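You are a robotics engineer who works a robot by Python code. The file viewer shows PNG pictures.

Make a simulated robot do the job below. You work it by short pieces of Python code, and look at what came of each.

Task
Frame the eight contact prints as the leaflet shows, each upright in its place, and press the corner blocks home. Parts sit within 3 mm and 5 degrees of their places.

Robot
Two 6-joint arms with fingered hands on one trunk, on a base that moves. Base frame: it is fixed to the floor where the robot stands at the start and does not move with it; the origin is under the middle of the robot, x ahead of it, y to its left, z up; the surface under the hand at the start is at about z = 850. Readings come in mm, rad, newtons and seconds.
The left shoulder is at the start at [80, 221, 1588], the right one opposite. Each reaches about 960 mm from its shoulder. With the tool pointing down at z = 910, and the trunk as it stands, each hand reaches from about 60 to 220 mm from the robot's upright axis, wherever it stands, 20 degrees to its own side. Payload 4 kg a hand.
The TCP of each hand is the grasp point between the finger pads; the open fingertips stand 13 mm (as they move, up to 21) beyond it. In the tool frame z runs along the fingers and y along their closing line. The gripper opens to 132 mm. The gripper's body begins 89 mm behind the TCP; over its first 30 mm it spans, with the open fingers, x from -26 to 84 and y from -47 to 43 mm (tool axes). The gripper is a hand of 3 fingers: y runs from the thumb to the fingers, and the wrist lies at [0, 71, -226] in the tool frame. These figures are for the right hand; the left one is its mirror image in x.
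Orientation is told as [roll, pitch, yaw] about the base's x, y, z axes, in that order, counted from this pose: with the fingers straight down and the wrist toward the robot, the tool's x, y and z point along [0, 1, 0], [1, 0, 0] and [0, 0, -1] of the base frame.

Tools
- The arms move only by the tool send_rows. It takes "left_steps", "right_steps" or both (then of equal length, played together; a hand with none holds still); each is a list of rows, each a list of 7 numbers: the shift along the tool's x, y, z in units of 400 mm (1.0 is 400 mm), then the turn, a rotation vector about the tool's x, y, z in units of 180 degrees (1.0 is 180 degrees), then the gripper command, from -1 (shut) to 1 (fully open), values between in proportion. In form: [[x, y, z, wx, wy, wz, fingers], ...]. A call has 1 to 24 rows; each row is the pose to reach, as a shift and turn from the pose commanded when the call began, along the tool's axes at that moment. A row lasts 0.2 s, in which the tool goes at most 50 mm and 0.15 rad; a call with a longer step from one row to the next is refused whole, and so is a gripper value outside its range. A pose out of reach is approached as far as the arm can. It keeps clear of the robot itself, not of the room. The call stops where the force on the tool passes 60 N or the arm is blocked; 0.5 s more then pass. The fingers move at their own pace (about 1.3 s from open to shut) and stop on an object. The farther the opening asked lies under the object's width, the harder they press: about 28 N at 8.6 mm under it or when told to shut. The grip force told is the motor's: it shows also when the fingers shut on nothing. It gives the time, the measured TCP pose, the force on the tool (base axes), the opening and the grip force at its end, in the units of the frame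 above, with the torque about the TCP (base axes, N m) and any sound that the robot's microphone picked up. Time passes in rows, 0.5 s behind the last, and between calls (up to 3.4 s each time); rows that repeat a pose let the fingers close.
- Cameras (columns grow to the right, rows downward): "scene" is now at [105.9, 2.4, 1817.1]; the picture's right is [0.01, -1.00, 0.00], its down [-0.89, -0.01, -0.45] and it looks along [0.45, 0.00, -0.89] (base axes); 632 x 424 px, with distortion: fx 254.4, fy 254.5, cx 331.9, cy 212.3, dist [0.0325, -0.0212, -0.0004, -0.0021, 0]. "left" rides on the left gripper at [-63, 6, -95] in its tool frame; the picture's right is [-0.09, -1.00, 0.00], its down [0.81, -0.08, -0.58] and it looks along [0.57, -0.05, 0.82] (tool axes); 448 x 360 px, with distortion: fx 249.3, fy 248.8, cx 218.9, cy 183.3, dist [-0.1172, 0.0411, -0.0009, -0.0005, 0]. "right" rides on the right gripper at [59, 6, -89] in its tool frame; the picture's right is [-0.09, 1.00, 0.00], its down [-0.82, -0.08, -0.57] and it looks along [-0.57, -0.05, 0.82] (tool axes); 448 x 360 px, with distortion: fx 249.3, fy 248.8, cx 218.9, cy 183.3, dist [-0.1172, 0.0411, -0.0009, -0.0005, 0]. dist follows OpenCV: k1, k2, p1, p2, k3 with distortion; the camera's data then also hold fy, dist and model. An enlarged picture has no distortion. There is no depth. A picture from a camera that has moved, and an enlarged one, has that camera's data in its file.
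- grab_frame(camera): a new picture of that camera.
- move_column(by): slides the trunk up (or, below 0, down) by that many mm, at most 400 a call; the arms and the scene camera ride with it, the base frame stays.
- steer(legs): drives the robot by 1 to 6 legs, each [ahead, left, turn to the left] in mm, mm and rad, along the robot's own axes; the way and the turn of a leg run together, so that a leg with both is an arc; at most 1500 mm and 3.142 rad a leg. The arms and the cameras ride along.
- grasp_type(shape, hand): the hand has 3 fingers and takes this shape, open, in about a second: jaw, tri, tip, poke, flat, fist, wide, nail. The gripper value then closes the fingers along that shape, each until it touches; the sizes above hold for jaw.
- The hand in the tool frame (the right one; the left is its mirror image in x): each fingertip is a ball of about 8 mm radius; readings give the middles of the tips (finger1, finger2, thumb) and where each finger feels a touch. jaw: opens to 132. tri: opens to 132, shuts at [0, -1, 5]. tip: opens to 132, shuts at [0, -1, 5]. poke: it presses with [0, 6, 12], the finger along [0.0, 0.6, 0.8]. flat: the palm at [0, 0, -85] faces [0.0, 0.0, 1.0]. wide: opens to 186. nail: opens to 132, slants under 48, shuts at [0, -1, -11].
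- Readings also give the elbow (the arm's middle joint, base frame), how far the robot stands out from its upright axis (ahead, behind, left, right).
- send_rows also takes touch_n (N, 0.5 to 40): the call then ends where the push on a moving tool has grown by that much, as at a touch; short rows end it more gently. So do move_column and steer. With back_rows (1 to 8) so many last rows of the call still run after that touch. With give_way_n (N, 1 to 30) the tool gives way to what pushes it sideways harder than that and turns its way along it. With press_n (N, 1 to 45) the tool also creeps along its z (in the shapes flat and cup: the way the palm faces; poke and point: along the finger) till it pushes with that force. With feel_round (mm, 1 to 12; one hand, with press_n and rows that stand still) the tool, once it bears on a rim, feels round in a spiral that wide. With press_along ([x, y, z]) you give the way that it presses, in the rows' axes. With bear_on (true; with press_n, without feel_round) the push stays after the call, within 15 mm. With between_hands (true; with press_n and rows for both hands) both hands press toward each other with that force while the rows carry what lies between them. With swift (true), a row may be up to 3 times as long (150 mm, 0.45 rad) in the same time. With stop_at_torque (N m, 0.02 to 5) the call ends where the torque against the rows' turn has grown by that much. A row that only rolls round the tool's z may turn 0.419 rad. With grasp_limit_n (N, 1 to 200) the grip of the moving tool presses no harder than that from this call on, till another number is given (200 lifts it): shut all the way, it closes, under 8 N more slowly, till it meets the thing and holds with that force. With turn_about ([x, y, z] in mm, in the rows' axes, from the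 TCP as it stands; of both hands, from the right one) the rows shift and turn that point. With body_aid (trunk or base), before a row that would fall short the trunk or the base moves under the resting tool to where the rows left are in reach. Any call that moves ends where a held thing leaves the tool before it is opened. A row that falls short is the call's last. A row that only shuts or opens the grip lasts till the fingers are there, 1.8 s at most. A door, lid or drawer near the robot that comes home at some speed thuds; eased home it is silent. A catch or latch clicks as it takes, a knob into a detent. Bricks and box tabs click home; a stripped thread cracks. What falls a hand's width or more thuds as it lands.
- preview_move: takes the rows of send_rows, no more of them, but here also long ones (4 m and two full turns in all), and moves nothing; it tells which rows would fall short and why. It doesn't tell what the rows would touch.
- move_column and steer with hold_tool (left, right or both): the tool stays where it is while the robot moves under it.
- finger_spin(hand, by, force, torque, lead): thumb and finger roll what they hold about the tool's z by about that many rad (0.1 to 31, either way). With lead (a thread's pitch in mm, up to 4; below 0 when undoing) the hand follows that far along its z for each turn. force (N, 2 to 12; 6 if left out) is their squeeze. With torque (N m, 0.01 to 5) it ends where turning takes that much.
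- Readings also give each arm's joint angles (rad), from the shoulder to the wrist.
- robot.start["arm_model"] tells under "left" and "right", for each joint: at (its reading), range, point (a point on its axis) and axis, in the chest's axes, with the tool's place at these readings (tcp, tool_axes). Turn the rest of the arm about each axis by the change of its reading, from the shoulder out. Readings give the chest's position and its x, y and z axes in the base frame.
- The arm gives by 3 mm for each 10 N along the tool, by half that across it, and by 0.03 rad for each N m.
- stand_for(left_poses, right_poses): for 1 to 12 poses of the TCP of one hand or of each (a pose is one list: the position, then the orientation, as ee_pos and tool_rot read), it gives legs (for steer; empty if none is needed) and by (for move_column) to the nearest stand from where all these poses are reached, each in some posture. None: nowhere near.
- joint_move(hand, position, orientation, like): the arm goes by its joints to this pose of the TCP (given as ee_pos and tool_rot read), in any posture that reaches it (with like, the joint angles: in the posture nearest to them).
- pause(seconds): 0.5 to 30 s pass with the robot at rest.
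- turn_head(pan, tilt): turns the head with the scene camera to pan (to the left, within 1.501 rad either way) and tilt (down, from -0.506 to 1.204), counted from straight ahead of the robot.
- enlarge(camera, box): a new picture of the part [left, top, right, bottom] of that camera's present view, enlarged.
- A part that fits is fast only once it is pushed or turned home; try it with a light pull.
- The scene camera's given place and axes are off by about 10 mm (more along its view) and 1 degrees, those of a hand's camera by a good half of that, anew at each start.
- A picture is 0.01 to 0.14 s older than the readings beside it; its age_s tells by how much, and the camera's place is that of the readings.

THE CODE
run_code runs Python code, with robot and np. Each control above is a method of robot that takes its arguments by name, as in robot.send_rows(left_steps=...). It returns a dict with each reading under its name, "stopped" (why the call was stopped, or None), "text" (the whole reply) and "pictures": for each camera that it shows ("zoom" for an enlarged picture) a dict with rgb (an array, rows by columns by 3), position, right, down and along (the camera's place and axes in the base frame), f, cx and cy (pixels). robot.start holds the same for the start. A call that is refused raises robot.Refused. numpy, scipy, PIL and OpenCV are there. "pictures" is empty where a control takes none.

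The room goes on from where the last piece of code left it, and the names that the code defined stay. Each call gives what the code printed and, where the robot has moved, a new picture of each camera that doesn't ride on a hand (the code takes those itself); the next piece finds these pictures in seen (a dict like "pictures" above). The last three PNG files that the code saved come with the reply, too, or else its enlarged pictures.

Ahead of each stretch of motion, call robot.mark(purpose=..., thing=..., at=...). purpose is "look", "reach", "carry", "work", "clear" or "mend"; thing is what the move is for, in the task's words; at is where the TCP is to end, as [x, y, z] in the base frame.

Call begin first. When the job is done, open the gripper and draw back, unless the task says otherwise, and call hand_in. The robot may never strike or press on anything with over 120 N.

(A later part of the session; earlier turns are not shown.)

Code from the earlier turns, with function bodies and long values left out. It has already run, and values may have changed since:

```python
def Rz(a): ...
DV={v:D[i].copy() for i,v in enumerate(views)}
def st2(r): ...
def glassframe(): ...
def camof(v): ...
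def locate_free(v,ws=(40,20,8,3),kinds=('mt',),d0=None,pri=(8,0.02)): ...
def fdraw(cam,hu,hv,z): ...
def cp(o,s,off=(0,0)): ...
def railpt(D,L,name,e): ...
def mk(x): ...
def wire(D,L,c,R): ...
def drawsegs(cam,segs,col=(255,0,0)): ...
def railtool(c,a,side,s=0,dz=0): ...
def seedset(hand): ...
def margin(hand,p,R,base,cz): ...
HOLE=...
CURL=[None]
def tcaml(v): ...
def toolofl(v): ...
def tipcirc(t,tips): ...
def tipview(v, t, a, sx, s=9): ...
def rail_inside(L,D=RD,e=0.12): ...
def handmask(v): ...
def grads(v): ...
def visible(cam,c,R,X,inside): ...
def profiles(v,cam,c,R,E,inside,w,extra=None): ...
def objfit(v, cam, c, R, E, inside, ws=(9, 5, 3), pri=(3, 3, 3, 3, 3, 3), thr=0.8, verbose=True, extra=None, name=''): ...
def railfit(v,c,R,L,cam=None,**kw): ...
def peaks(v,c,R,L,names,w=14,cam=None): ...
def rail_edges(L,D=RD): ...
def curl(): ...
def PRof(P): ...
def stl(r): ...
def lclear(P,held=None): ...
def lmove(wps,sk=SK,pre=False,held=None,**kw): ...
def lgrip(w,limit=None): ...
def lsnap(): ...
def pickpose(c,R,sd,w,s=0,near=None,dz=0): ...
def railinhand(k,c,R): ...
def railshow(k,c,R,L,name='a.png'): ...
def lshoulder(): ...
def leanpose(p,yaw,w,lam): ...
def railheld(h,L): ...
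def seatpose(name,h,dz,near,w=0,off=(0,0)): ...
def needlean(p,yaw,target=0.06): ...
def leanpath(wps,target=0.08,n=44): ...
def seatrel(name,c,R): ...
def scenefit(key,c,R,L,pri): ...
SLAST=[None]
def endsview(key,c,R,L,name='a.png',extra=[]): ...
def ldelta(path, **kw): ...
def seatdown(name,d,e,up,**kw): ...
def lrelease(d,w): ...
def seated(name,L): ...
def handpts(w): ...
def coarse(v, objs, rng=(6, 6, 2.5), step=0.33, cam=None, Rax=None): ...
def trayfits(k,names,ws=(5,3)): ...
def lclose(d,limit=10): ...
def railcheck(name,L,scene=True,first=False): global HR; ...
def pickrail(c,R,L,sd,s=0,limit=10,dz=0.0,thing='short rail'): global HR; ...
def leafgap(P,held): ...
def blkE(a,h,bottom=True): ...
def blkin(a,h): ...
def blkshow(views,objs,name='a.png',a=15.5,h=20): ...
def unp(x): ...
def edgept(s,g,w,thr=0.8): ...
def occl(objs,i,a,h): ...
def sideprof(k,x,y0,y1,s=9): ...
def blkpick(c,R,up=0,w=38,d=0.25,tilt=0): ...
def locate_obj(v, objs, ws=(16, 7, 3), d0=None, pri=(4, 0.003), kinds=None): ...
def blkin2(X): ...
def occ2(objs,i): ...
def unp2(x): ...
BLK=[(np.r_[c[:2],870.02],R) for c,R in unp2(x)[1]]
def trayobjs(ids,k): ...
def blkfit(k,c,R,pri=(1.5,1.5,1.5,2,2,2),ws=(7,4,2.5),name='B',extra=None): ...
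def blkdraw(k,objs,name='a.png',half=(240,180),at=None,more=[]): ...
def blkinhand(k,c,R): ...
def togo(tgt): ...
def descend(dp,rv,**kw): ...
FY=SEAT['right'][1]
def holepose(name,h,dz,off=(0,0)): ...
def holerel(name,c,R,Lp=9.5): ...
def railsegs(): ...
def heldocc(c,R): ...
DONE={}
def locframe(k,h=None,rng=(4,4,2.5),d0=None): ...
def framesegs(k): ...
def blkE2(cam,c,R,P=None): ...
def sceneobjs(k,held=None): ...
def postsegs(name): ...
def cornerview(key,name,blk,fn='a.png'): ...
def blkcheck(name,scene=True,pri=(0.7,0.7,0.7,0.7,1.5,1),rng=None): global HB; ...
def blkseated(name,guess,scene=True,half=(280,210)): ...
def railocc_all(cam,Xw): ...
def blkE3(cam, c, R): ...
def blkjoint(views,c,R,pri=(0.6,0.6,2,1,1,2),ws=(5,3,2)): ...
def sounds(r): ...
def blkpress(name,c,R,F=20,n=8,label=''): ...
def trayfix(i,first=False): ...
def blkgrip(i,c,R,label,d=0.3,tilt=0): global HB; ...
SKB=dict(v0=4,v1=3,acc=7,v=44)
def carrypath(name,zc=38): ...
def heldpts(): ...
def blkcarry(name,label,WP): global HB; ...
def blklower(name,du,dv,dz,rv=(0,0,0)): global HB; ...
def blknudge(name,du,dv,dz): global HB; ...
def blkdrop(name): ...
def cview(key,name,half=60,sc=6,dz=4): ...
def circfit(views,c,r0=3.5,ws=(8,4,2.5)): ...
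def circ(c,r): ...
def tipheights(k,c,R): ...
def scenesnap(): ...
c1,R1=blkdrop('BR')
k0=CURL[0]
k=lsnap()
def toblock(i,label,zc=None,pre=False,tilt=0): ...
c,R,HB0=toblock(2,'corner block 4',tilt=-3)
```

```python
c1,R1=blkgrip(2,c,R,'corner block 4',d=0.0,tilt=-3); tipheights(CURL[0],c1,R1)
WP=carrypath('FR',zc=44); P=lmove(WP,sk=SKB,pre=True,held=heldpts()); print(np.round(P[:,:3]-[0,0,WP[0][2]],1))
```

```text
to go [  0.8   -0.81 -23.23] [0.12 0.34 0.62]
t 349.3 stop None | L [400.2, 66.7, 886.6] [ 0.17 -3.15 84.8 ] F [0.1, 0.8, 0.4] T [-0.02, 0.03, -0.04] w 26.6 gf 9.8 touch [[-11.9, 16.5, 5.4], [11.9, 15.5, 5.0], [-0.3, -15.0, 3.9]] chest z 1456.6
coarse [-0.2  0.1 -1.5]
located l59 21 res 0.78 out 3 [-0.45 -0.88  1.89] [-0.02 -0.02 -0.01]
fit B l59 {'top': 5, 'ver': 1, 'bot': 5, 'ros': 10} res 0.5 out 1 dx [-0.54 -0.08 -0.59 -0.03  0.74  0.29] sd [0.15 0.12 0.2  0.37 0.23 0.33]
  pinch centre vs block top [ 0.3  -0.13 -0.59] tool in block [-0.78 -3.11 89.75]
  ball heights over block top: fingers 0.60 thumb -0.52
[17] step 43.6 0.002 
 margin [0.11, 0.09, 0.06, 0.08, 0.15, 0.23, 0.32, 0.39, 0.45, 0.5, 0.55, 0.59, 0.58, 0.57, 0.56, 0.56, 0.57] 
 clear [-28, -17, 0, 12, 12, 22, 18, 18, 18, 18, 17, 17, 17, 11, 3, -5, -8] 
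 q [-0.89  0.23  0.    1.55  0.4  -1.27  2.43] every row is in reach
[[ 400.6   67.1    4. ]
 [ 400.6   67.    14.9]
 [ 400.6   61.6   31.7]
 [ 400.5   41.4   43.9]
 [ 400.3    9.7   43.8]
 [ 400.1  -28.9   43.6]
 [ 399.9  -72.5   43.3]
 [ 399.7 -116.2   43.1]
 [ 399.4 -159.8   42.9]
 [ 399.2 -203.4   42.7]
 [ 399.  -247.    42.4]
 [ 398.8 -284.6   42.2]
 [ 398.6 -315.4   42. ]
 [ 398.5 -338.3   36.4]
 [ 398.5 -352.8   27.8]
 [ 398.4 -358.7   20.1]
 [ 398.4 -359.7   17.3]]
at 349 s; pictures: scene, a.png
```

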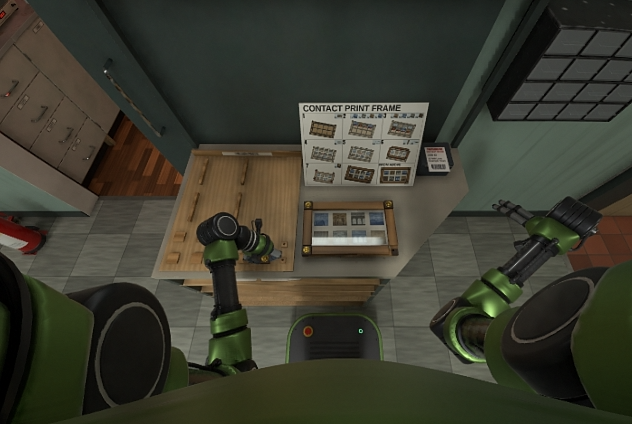

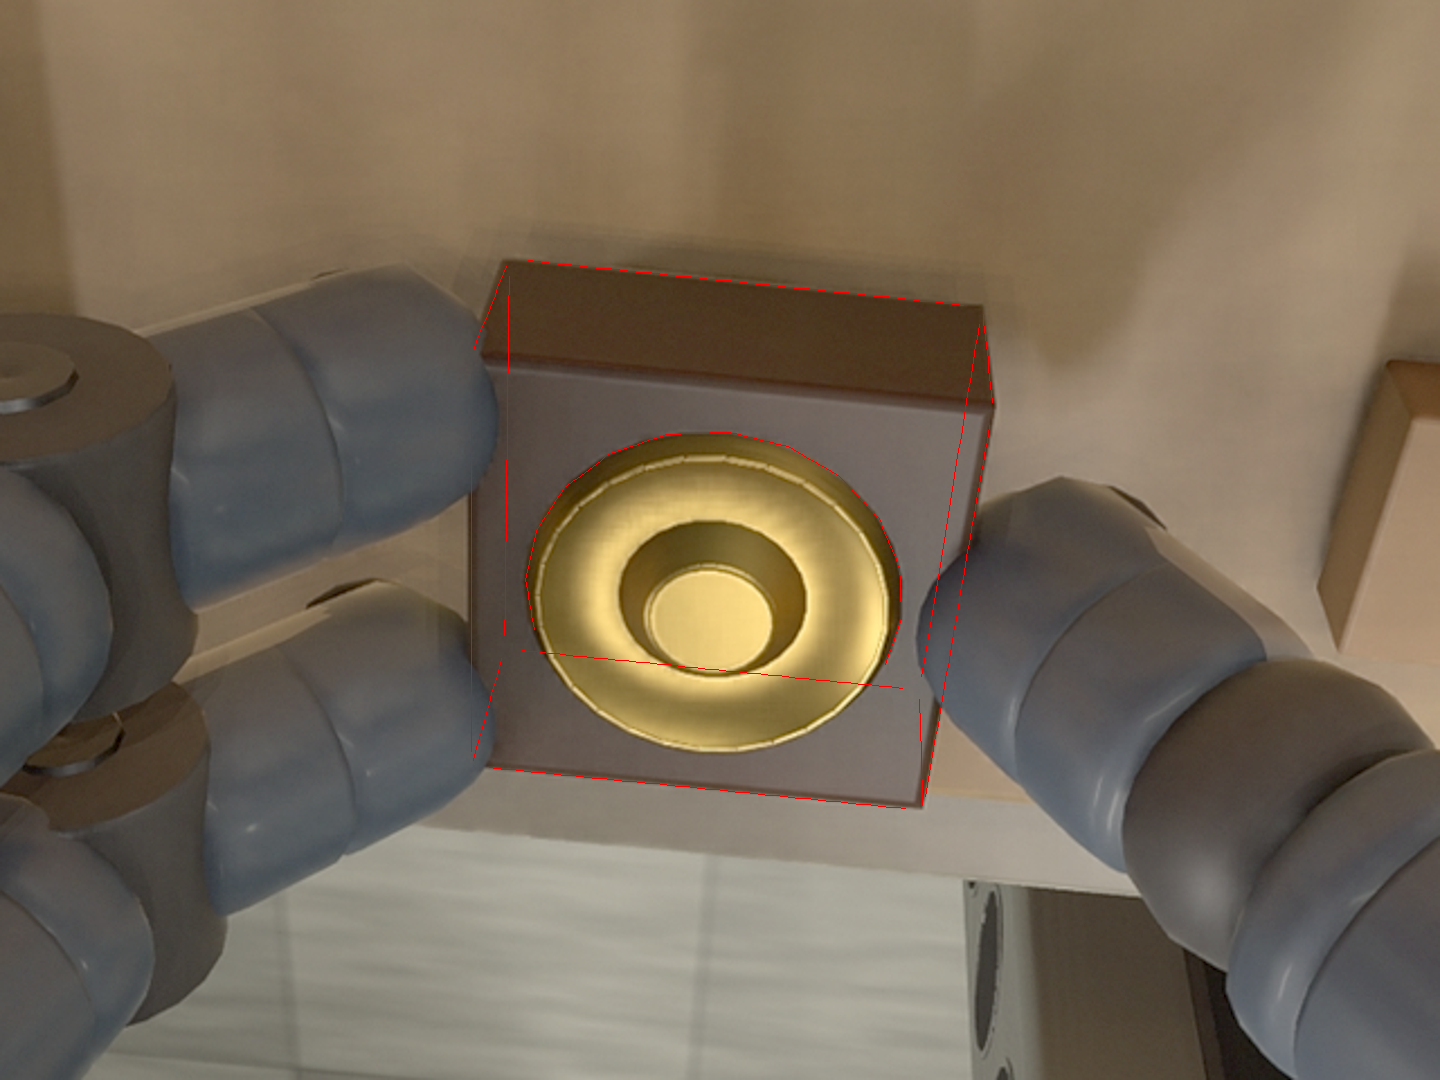

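```python
c1,R1,d,e=blkcarry('FR','corner block 4 to the front right corner',WP); tipheights(CURL[0],c1,R1)
c2,R2=blkjoint([CURL[0],SLAST[0]],c1,R1,pri=(0.6,0.6,0.6,0.5,0.5,1)); holerel('FR',c2,R2)
```

```text
t 353.3 stop None | L [396.8, -360.8, 902.8] [-0.92 -3.38 85.89] F [-0.1, -0.3, -0.2] T [-0.02, 0.02, -0.02] w 26.7 gf 10.0 touch [[-11.6, 16.5, 5.3], [12.3, 15.8, 5.2], [-0.2, -15.3, 3.6]] chest z 1456.5
coarse [ 0.6 -0.   0.5]
located l60 23 res 0.29 out 1 [-0.65 -1.38  1.62] [ 0.02 -0.07 -0.05]
fit B l60 {'top': 6, 'ver': 1, 'bot': 5, 'ros': 10} res 0.35 out 2 dx [ 0.07  0.02 -0.18 -0.15  0.19 -0.23] sd [0.13 0.15 0.2  0.48 0.23 0.35]
  vs hole FR: u -0.79 v -0.76 up 13.42 | peg tip u -0.79 v -0.73 | tilt 0.19 -0.01 yaw -0.22
  pinch centre vs block top [ 0.19 -0.19 -0.41] tool in block [-0.97 -3.26 89.99]
located s40 9 res 0.25 out 0 [-0.49  0.06  0.19] [0.06 0.04 0.05]
located s40 103 res 0.5 out 9 [-1.8   0.64 -0.76] [ 0.06 -0.06 -0.02]
  ball heights over block top: fingers 0.84 thumb -0.39
joint {'l60': 22, 's40': 19} res 0.74 out 1 sd [0.07 0.11 0.09 0.37 0.2  0.29]
  vs hole FR: u -0.67 v -0.53 up 13.59 | peg tip u -0.66 v -0.44 | tilt 0.55 -0.07 yaw -0.54
at 353 s; pictures: scene, b.png, a.png
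```

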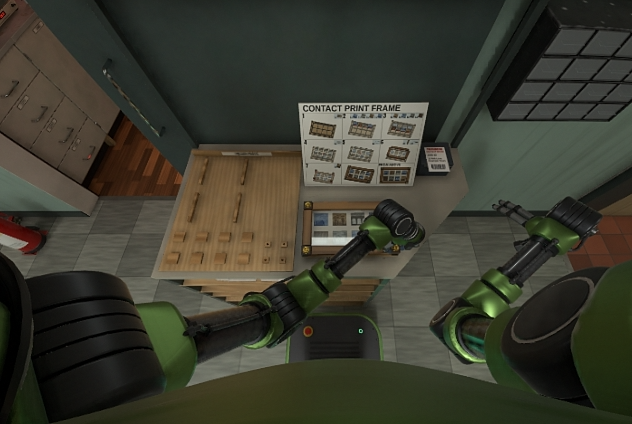

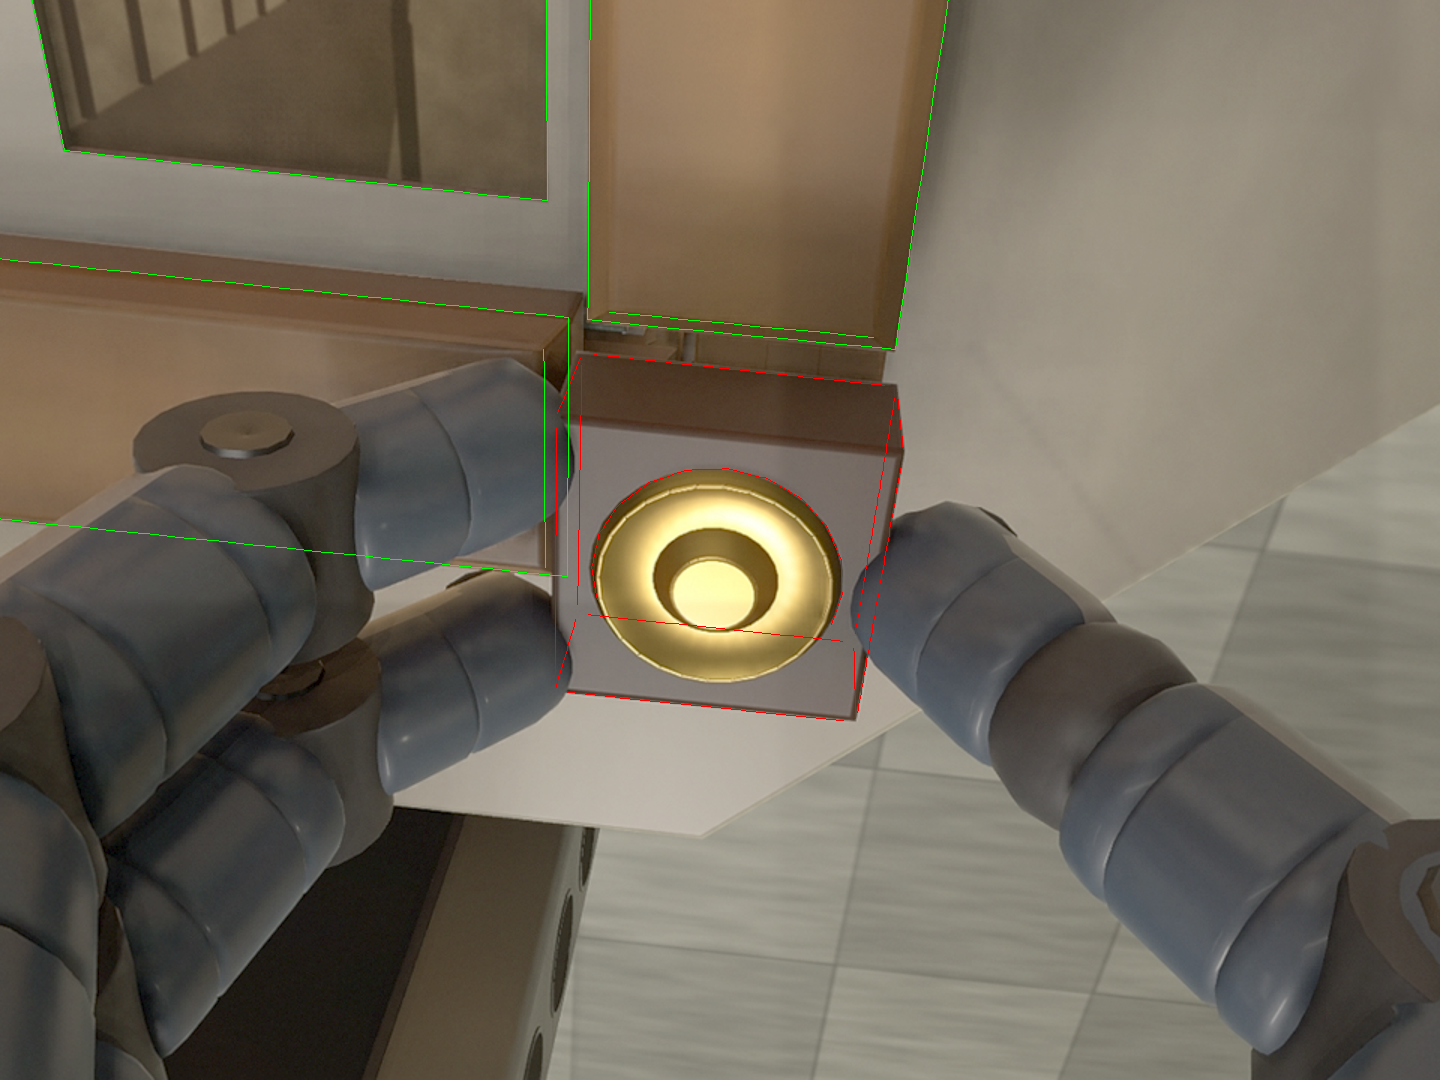

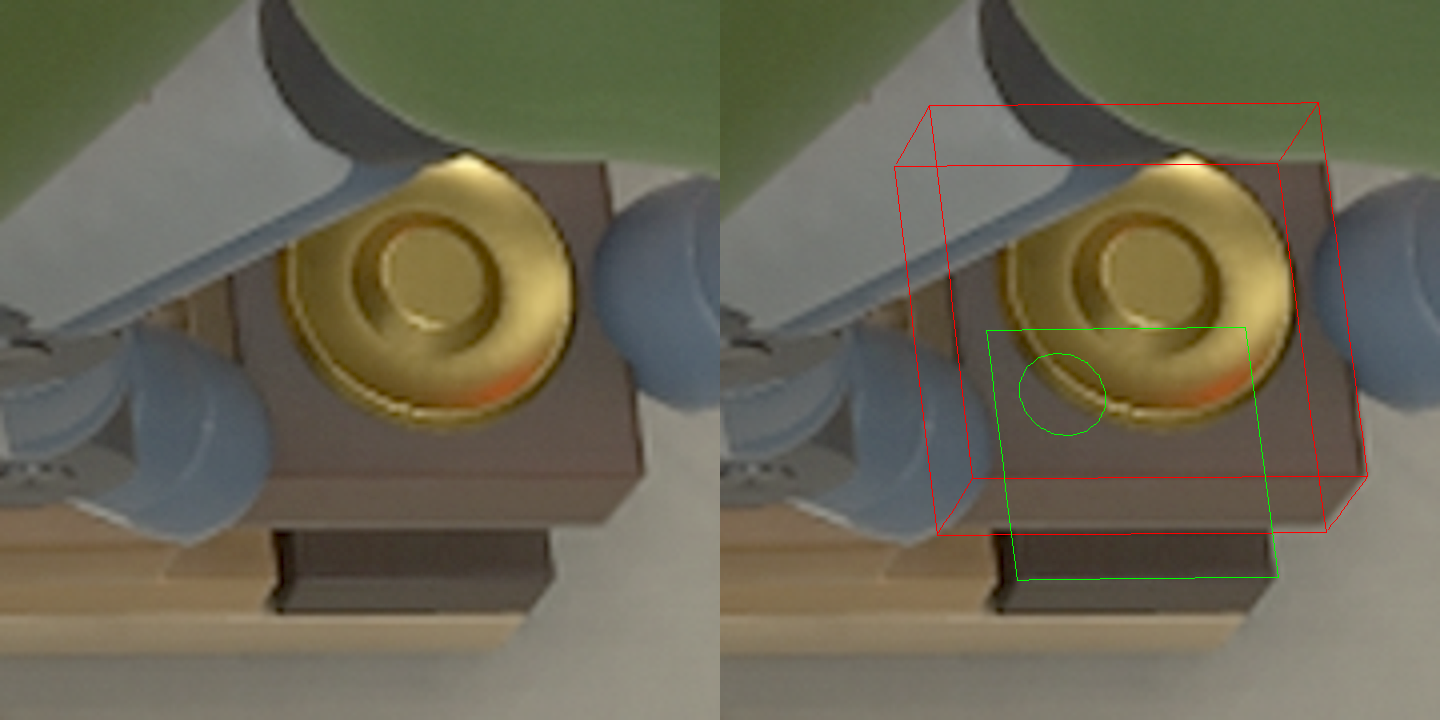

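```python
c1,R1=blklower('FR',0.3,0.8,7.0)
```

```text
t 354.7 stop None | L [397.9, -361.9, 896.0] [-0.92 -3.38 85.89] F [-0.5, -1.1, 0.8] T [0.02, 0.0, 0.0] w 26.7 gf 9.8 touch [[-12.4, 16.2, 4.6], [12.7, 16.2, 5.1], [-0.5, -15.2, 3.8]] chest z 1456.5
coarse [-0.3 -0.3  1. ]
located l61 20 res 0.31 out 0 [-0.18 -1.03  0.75] [-0.   -0.1  -0.08]
fit B l61 {'top': 6, 'ver': 1, 'bot': 5, 'ros': 10} res 0.26 out 0 dx [ 0.59  0.06  1.01  0.28 -0.35  0.28] sd [0.13 0.12 0.18 0.4  0.22 0.31]
  vs hole FR: u 0.37 v 0.19 up 8.18 | peg tip u 0.42 v 0.26 | tilt 0.45 -0.34 yaw 0.04
  pinch centre vs block top [-0.33 -0.18 -1.41] tool in block [-0.62 -2.98 89.7 ]
located s41 9 res 0.22 out 0 [-0.44  0.11  0.06] [0.06 0.04 0.05]
located s41 103 res 0.67 out 7 [-1.    0.27 -0.02] [ 0.07  0.   -0.  ]
joint {'l61': 22, 's41': 18} res 0.71 out 2 sd [0.07 0.11 0.09 0.37 0.19 0.3 ]
  vs hole FR: u 0.14 v 0.24 up 7.85 | peg tip u 0.17 v 0.35 | tilt 0.61 -0.20 yaw -0.10
at 355 s; pictures: scene, b.png, a.png
```

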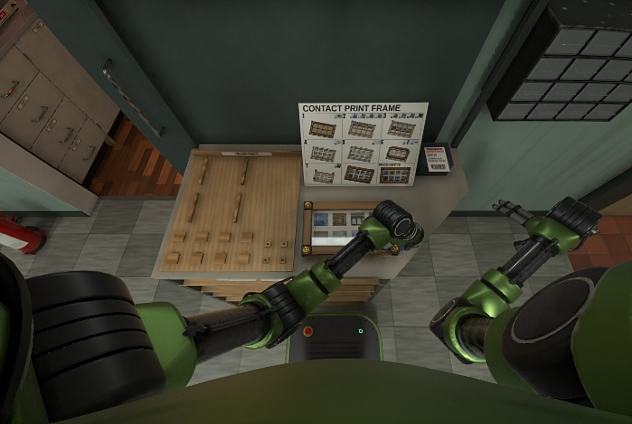

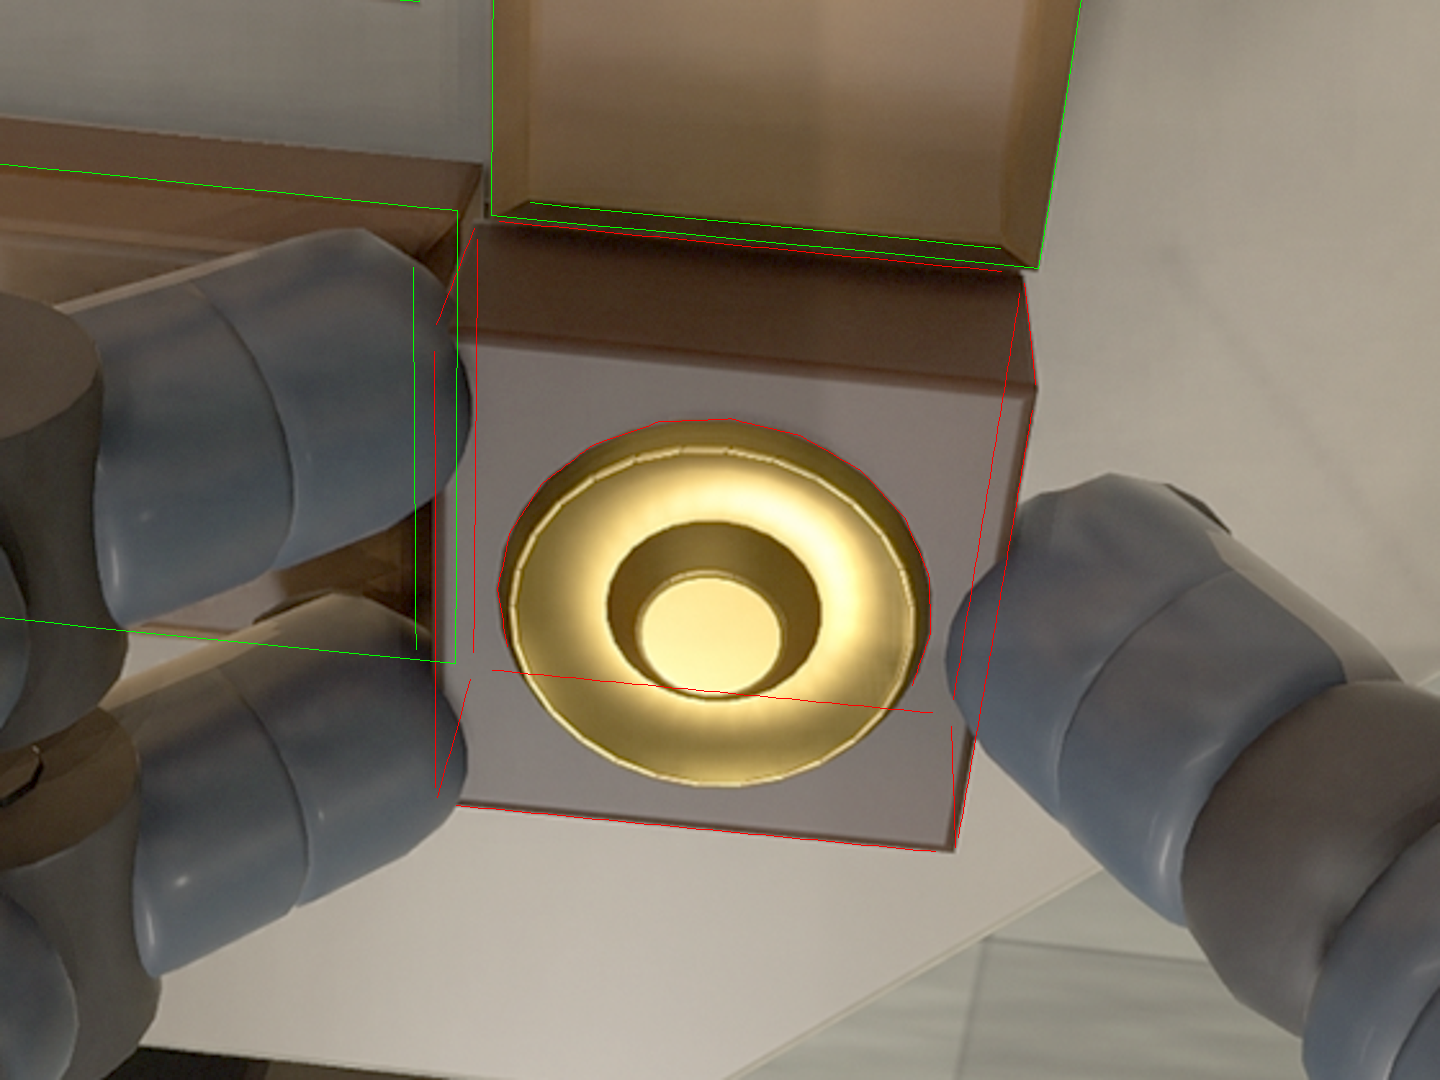

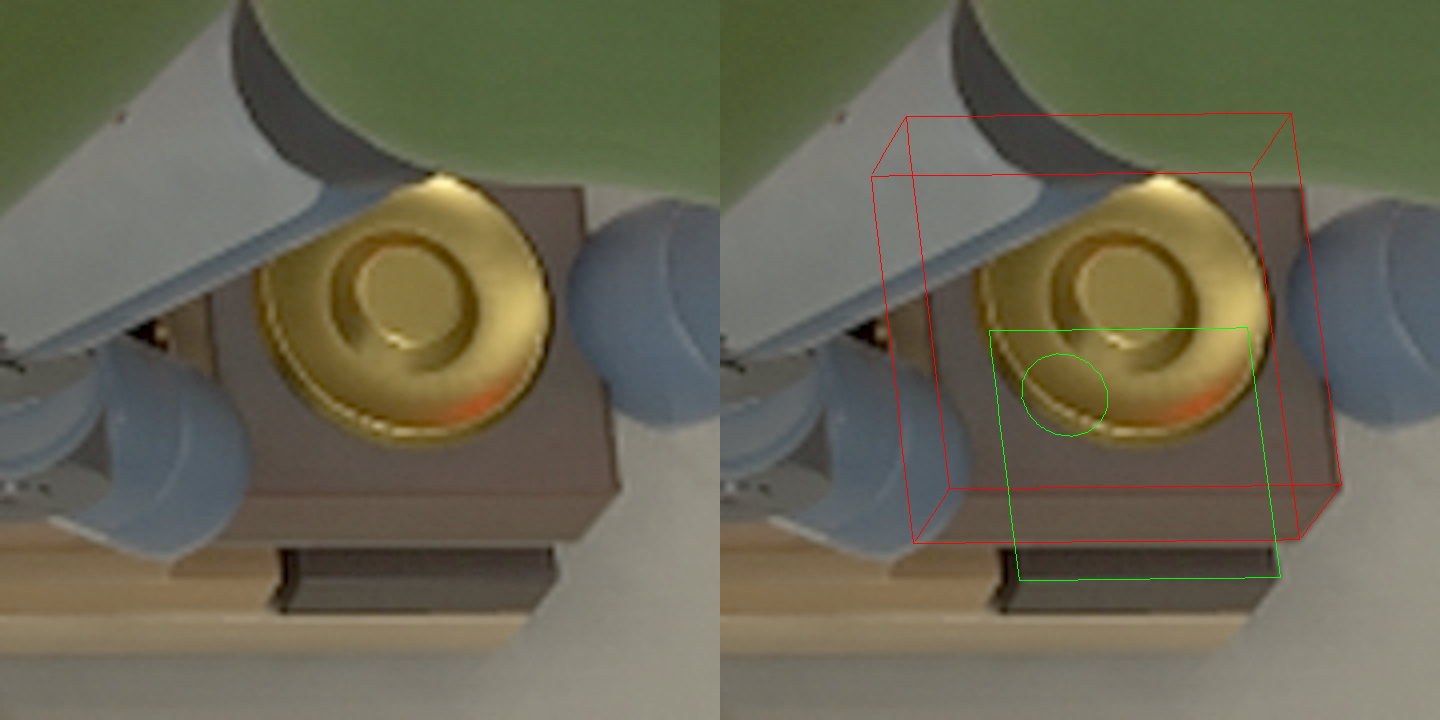

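```python
c1,R1=blknudge('FR',-0.6,-0.05,0.2)
```

```text
t 355.3 stop None | L [397.7, -361.9, 895.7] [-0.92 -3.38 85.89] F [-0.1, -1.3, 1.9] T [-0.03, 0.01, -0.02] w 26.8 gf 10.7 touch [[-12.4, 16.6, 4.6], [12.1, 15.3, 4.5], [0.5, -15.1, 3.2]] chest z 1456.5
coarse [-0.2  0.2 -0.5]
located l62 20 res 0.3 out 0 [-0.21 -1.    0.73] [-0.   -0.1  -0.07]
fit B l62 {'top': 6, 'ver': 1, 'bot': 5, 'ros': 10} res 0.38 out 1 dx [-0.48 -0.11 -0.49  0.01  0.3  -0.17] sd [0.13 0.13 0.19 0.42 0.23 0.32]
  vs hole FR: u -0.34 v 0.05 up 7.38 | peg tip u -0.33 v 0.13 | tilt 0.49 -0.03 yaw -0.13
  pinch centre vs block top [ 0.08 -0.07 -0.92] tool in block [-0.92 -2.97 89.88]
located s42 9 res 0.2 out 0 [-0.46  0.27  0.05] [0.06 0.04 0.04]
located s42 101 res 0.6 out 6 [-1.55  0.7  -0.61] [ 0.05 -0.04 -0.02]
joint {'l62': 22, 's42': 17} res 0.6 out 0 sd [0.07 0.11 0.09 0.36 0.19 0.26]
  vs hole FR: u -0.32 v 0.18 up 7.41 | peg tip u -0.31 v 0.31 | tilt 0.77 -0.04 yaw -0.33
at 355 s; pictures: scene, a.png
```

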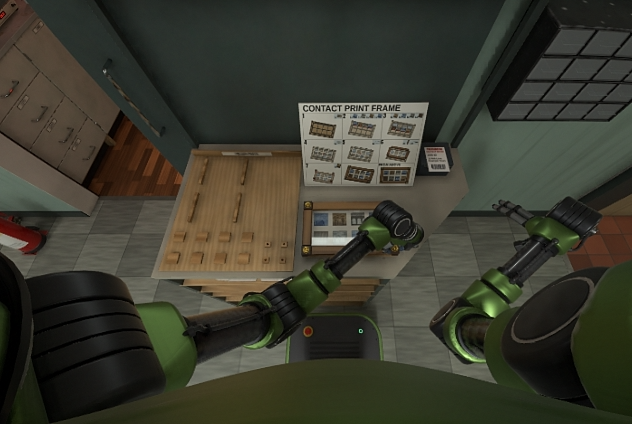

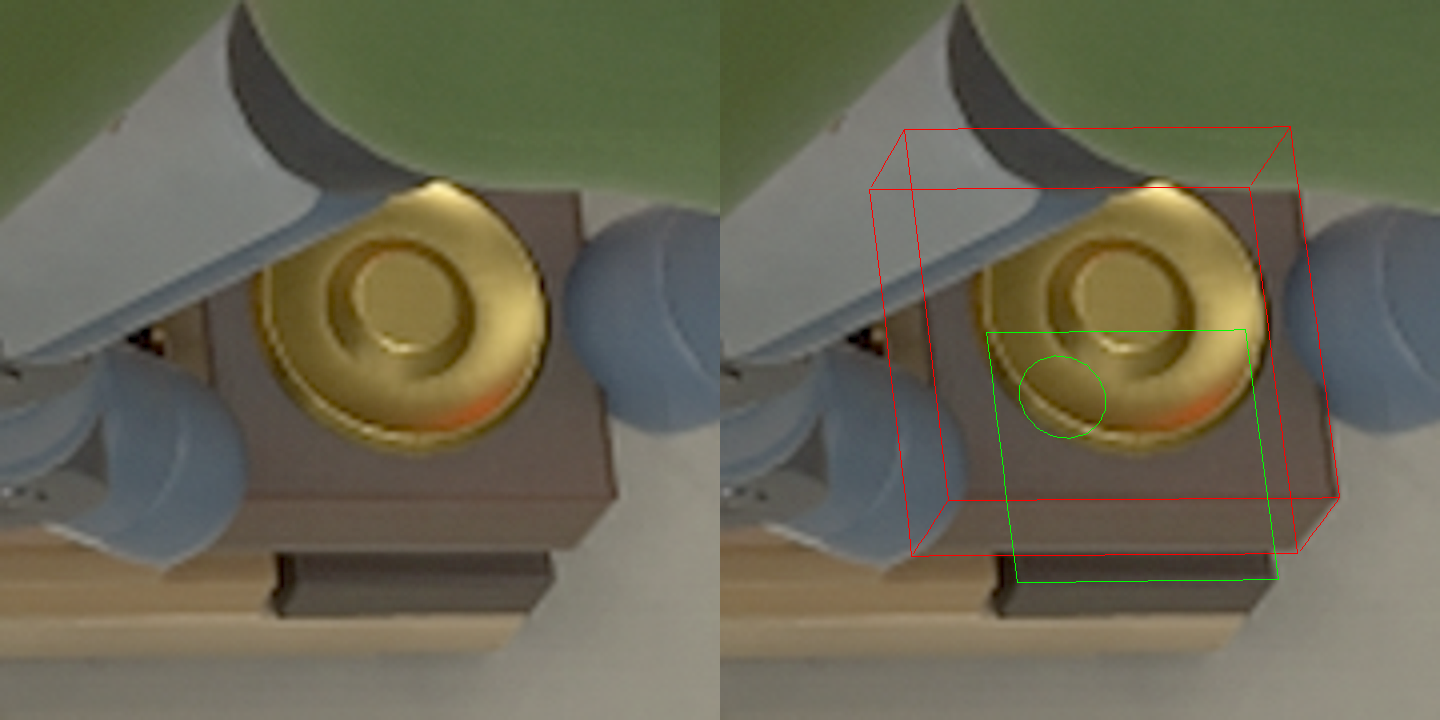

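```python
c1,R1=blkdrop('FR')
```

```text
t 356.5 stop None | L [396.9, -361.2, 895.0] [-0.92 -3.38 85.89] F [0.2, -0.7, -0.2] T [0.01, 0.0, 0.0] w 33.5 gf 0.1 touch None chest z 1456.5
located l63 20 res 0.36 out 0 [-0.21 -0.89  1.19] [ 0.02 -0.11 -0.05]
located s43 9 res 0.17 out 0 [-0.41  0.33 -0.03] [0.05 0.04 0.04]
located s43 105 res 0.65 out 7 [-1.64  0.97 -0.86] [ 0.03 -0.05 -0.02]
joint {'l63': 27, 's43': 20} res 0.47 out 1 sd [0.09 0.09 0.09 0.37 0.24 0.21]
  vs hole FR: u -0.17 v 0.23 up 0.75 | peg tip u -0.24 v 0.29 | tilt 0.32 0.42 yaw 0.67
  pinch centre vs block top [-0.21 -0.09  5.05] tool in block [-1.29 -3.13 89.11]
at 356 s; pictures: scene, b.png, a.png
```

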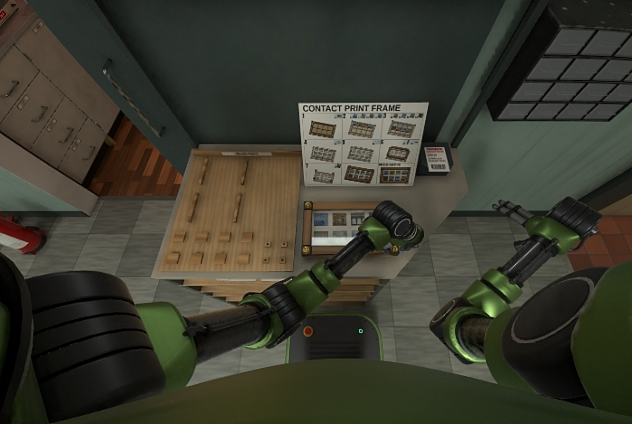

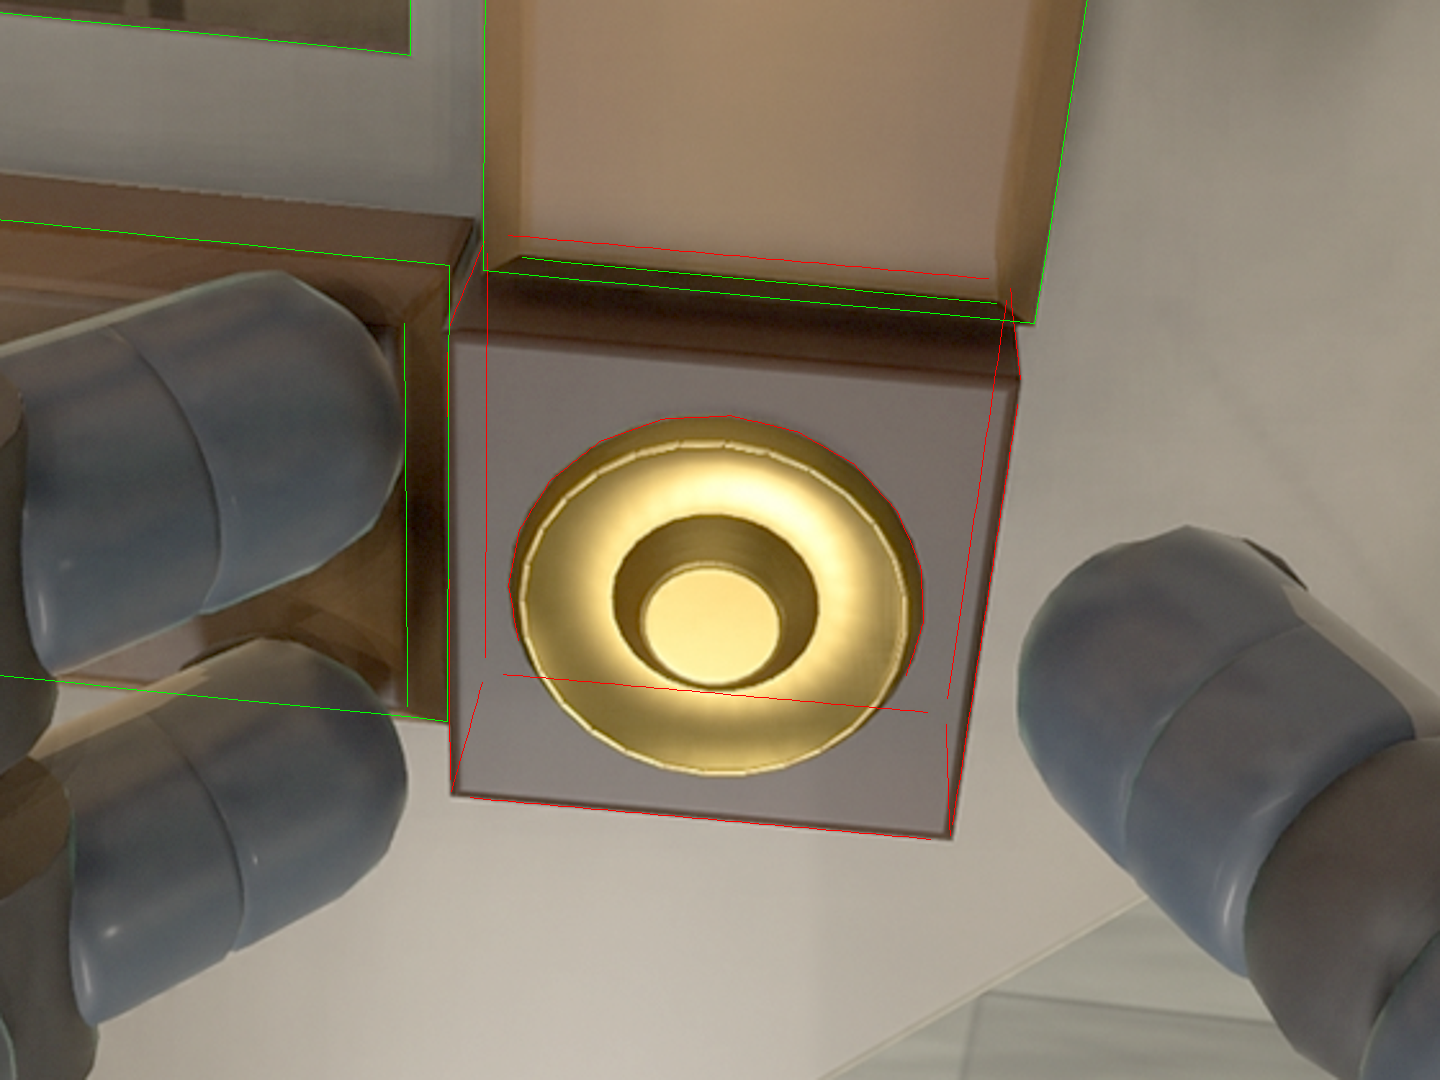

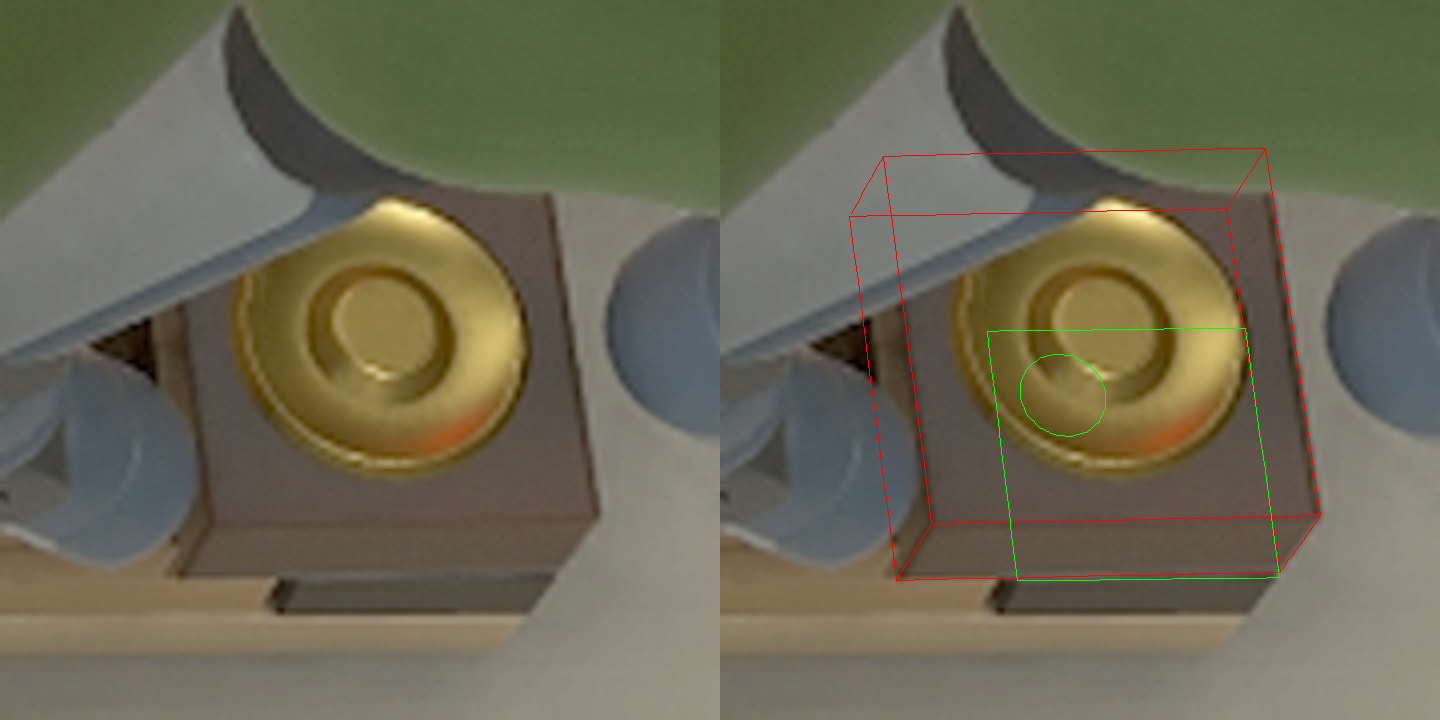

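```python
r=blkpress('FR',c1,Rz(FY),label='corner block 4'); DONE['FR']=(HOLE['FR']+[0,0,1.1],Rz(FY))
k0=CURL[0]; k=lsnap(); locframe(k,None,rng=(2,2,2),d0=DV[k0]); blkdraw(k,[DONE['FR']],'b.png',half=(280,210),more=framesegs(k))
c0=curl(); c0[2]-=4; w1=np.array(c0); w1[2]+=28
w2=np.r_[c0[0]+3,c0[1]+60,960,0,-3,82,60]; w3=np.r_[425,-120,985,0,-8,62,132]; w4=np.r_[440,60,990,0,-12,45,132]
WP=[c0,w1,w2,w3,w4]; P=lmove(WP,pre=True); print(np.round(P[:,[0,1,2,5,6]]))
```

```text
t 358.8 stop None | L [397.7, -359.9, 905.4] [-0.92 -3.38 85.89] F [1.3, 1.4, -0.3] T [0.02, 0.03, -0.01] w 0.0 gf 27.2 touch None chest z 1456.5
[[-12.2, 1.7, 3.8], [11.0, 1.4, 3.1], [0.1, 0.4, 0.1]]
t 360.6 stop None | L [397.9, -359.1, 897.1] [-0.97 -3.09 85.94] F [-1.6, 7.2, 20.5] T [0.02, 0.1, -0.03] w 0.0 gf 28.7 touch None chest z 1456.2
    ['heard: snap']
[[-11.5, -0.4, 1.9], [12.4, 0.1, 1.9], [-0.2, 1.0, -0.3]] ['heard: snap']
coarse [ 1.3 -0.3 -0.5]
located l64 21 res 0.31 out 0 [-1.52 -0.56  1.9 ] [ 0.01 -0.12 -0.13]
[15] step 43.5 0.086 
 margin [0.57, 0.56, 0.58, 0.53, 0.41, 0.29, 0.18, 0.06, -0.06, -0.2, -0.34, -0.45, -0.52, -0.57, -0.58] 
 clear [1, 17, 35, 51, 63, 67, 71, 73, 75, 95, 97, 100, 69, 69, 69] 
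 q [ 0.1  -0.05  0.    2.23  0.55 -2.01  1.15] left hand would fall short: row 9, 10, 11, 12, 13, 14, 15 (row 9: joint 5 at its end (1 is at the shoulder); short by 12.0 mm and 0.017 rad; no clear posture reaches the last pose from here; it does with the base 212.0 mm ahead and 212.0 to the left; it does with the tool turned by [0.367, -0.367, 0.0] rad about the base axes; with body_aid the robot looks for a place from which the rows are in reach)
[[ 398. -358.  901.   86.    0.]
 [ 398. -357.  917.   86.    1.]
 [ 399. -339.  934.   85.   19.]
 [ 400. -309.  951.   83.   47.]
 [ 405. -268.  964.   79.   72.]
 [ 411. -225.  970.   74.   90.]
 [ 416. -182.  976.   69.  106.]
 [ 422. -139.  981.   64.  119.]
 [ 426.  -96.  984.   60.  127.]
 [ 430.  -53.  987.   56.  131.]
 [ 434.  -12.  988.   52.  132.]
 [ 437.   20.  989.   49.  132.]
 [ 439.   43.  990.   47.  132.]
 [ 440.   56.  990.   45.  132.]
 [ 440.   60.  990.   45.  132.]]
at 361 s; pictures: scene, b.png
```

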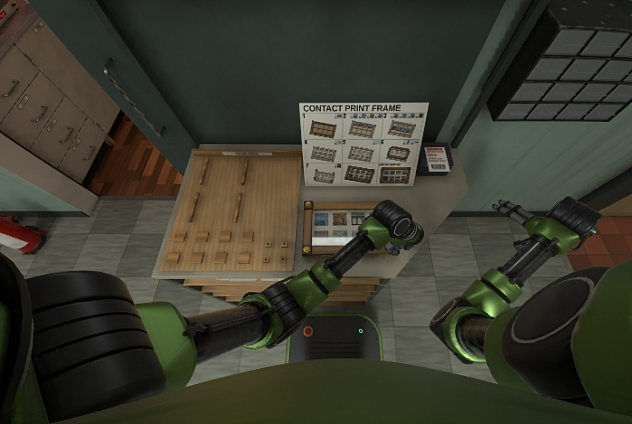

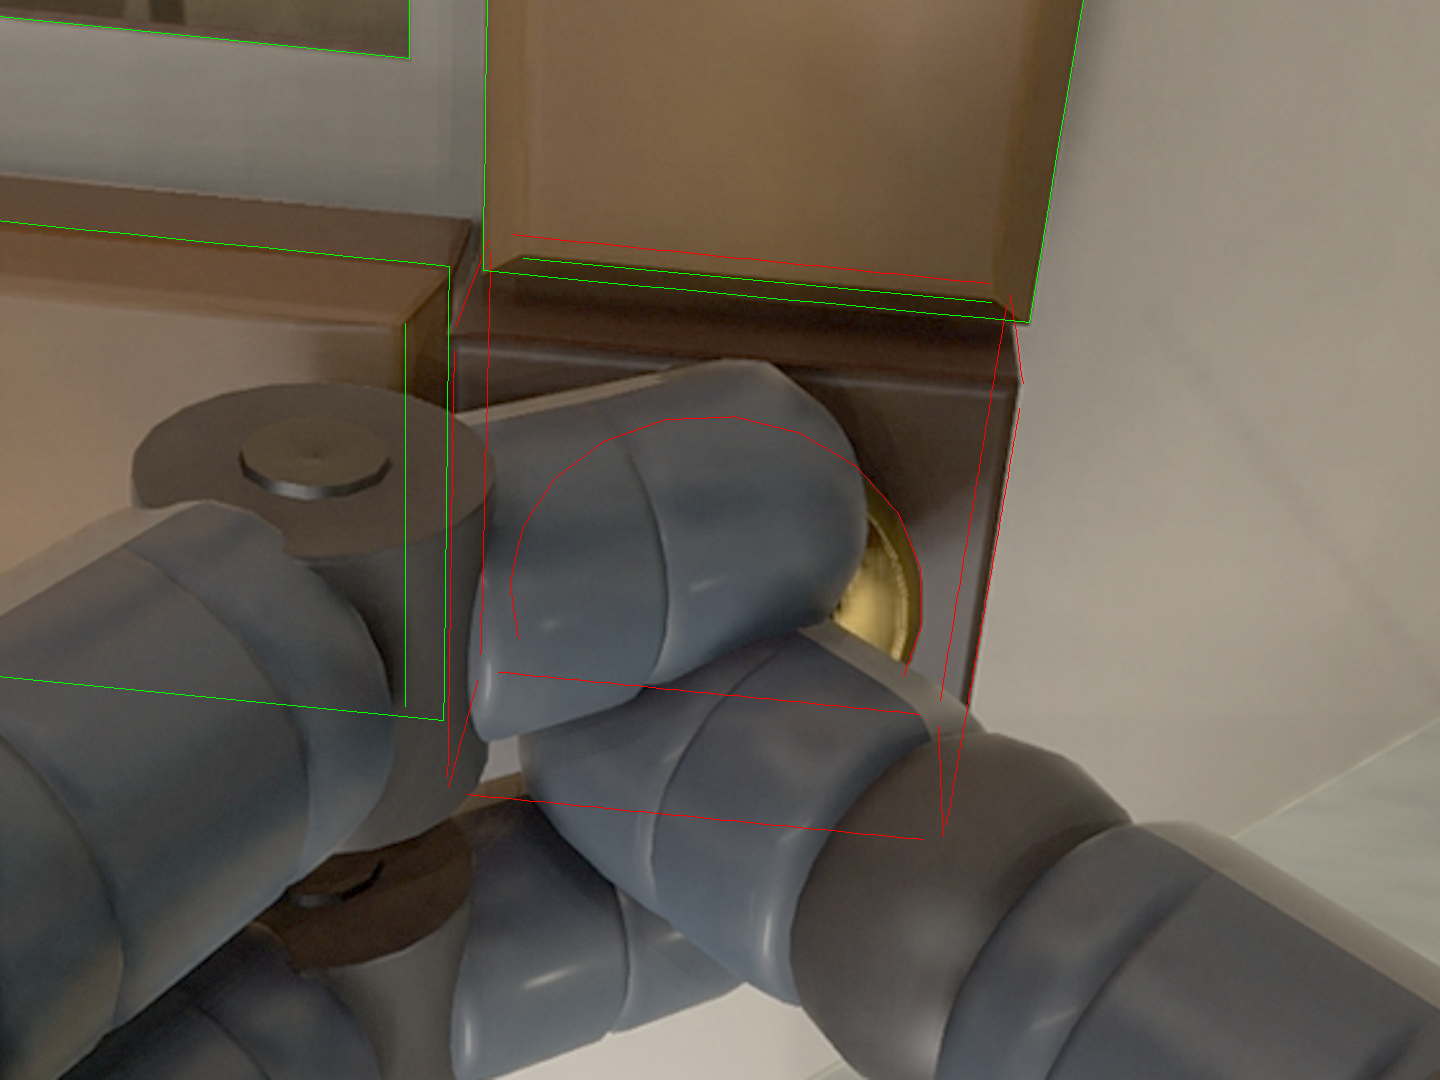

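```python
w2=np.r_[c0[0]+3,c0[1]+60,958,6,-3,86,60]; w3=np.r_[420,-130,975,16,0,88,132]; w4=np.r_[440,50,985,26,0,90,132]
for sg in (1,-1):
    WP=[c0,w1]+[np.r_[w[:3],sg*w[3],w[4:]] for w in (w2,w3,w4)]; P=lmove(WP,pre=True)
print(leanpose(np.array([440,50,985.]),88,132,25))
```

```text
[15] step 42.4 0.058 
 margin [0.58, 0.56, 0.55, 0.52, 0.42, 0.35, 0.26, 0.17, 0.08, -0.02, -0.14, -0.23, -0.29, -0.33, -0.34] 
 clear [1, 17, 34, 50, 61, 66, 69, 72, 79, 70, 72, 76, 97, 98, 98] 
 q [ 0.18  0.13  0.    1.86  0.91 -2.01  2.14] left hand would fall short: row 11, 12, 13, 14, 15 (row 11: joint 5 at its end (1 is at the shoulder); short by 42.0 mm and 0.035 rad; no clear posture reaches the last pose from here; it does with the base 141.0 mm ahead and 141.0 to the left; it does with the tool turned by [0.0, -0.524, 0.0] rad about the base axes; with body_aid the robot looks for a place from which the rows are in reach)
[15] step 42.4 0.049 
 margin [0.58, 0.56, 0.56, 0.58, 0.58, 0.5, 0.41, 0.33, 0.27, 0.23, 0.21, 0.2, 0.2, 0.2, 0.2] 
 clear [1, 17, 34, 50, 61, 66, 69, 72, 79, 70, 72, 76, 97, 98, 98] 
 q [ 0.27 -0.42  0.    2.36  0.77 -1.63  1.38] every row is in reach
[440.    50.   985.   -24.96   1.42  87.68 132.  ]
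at 361 s; pictures: scene
```

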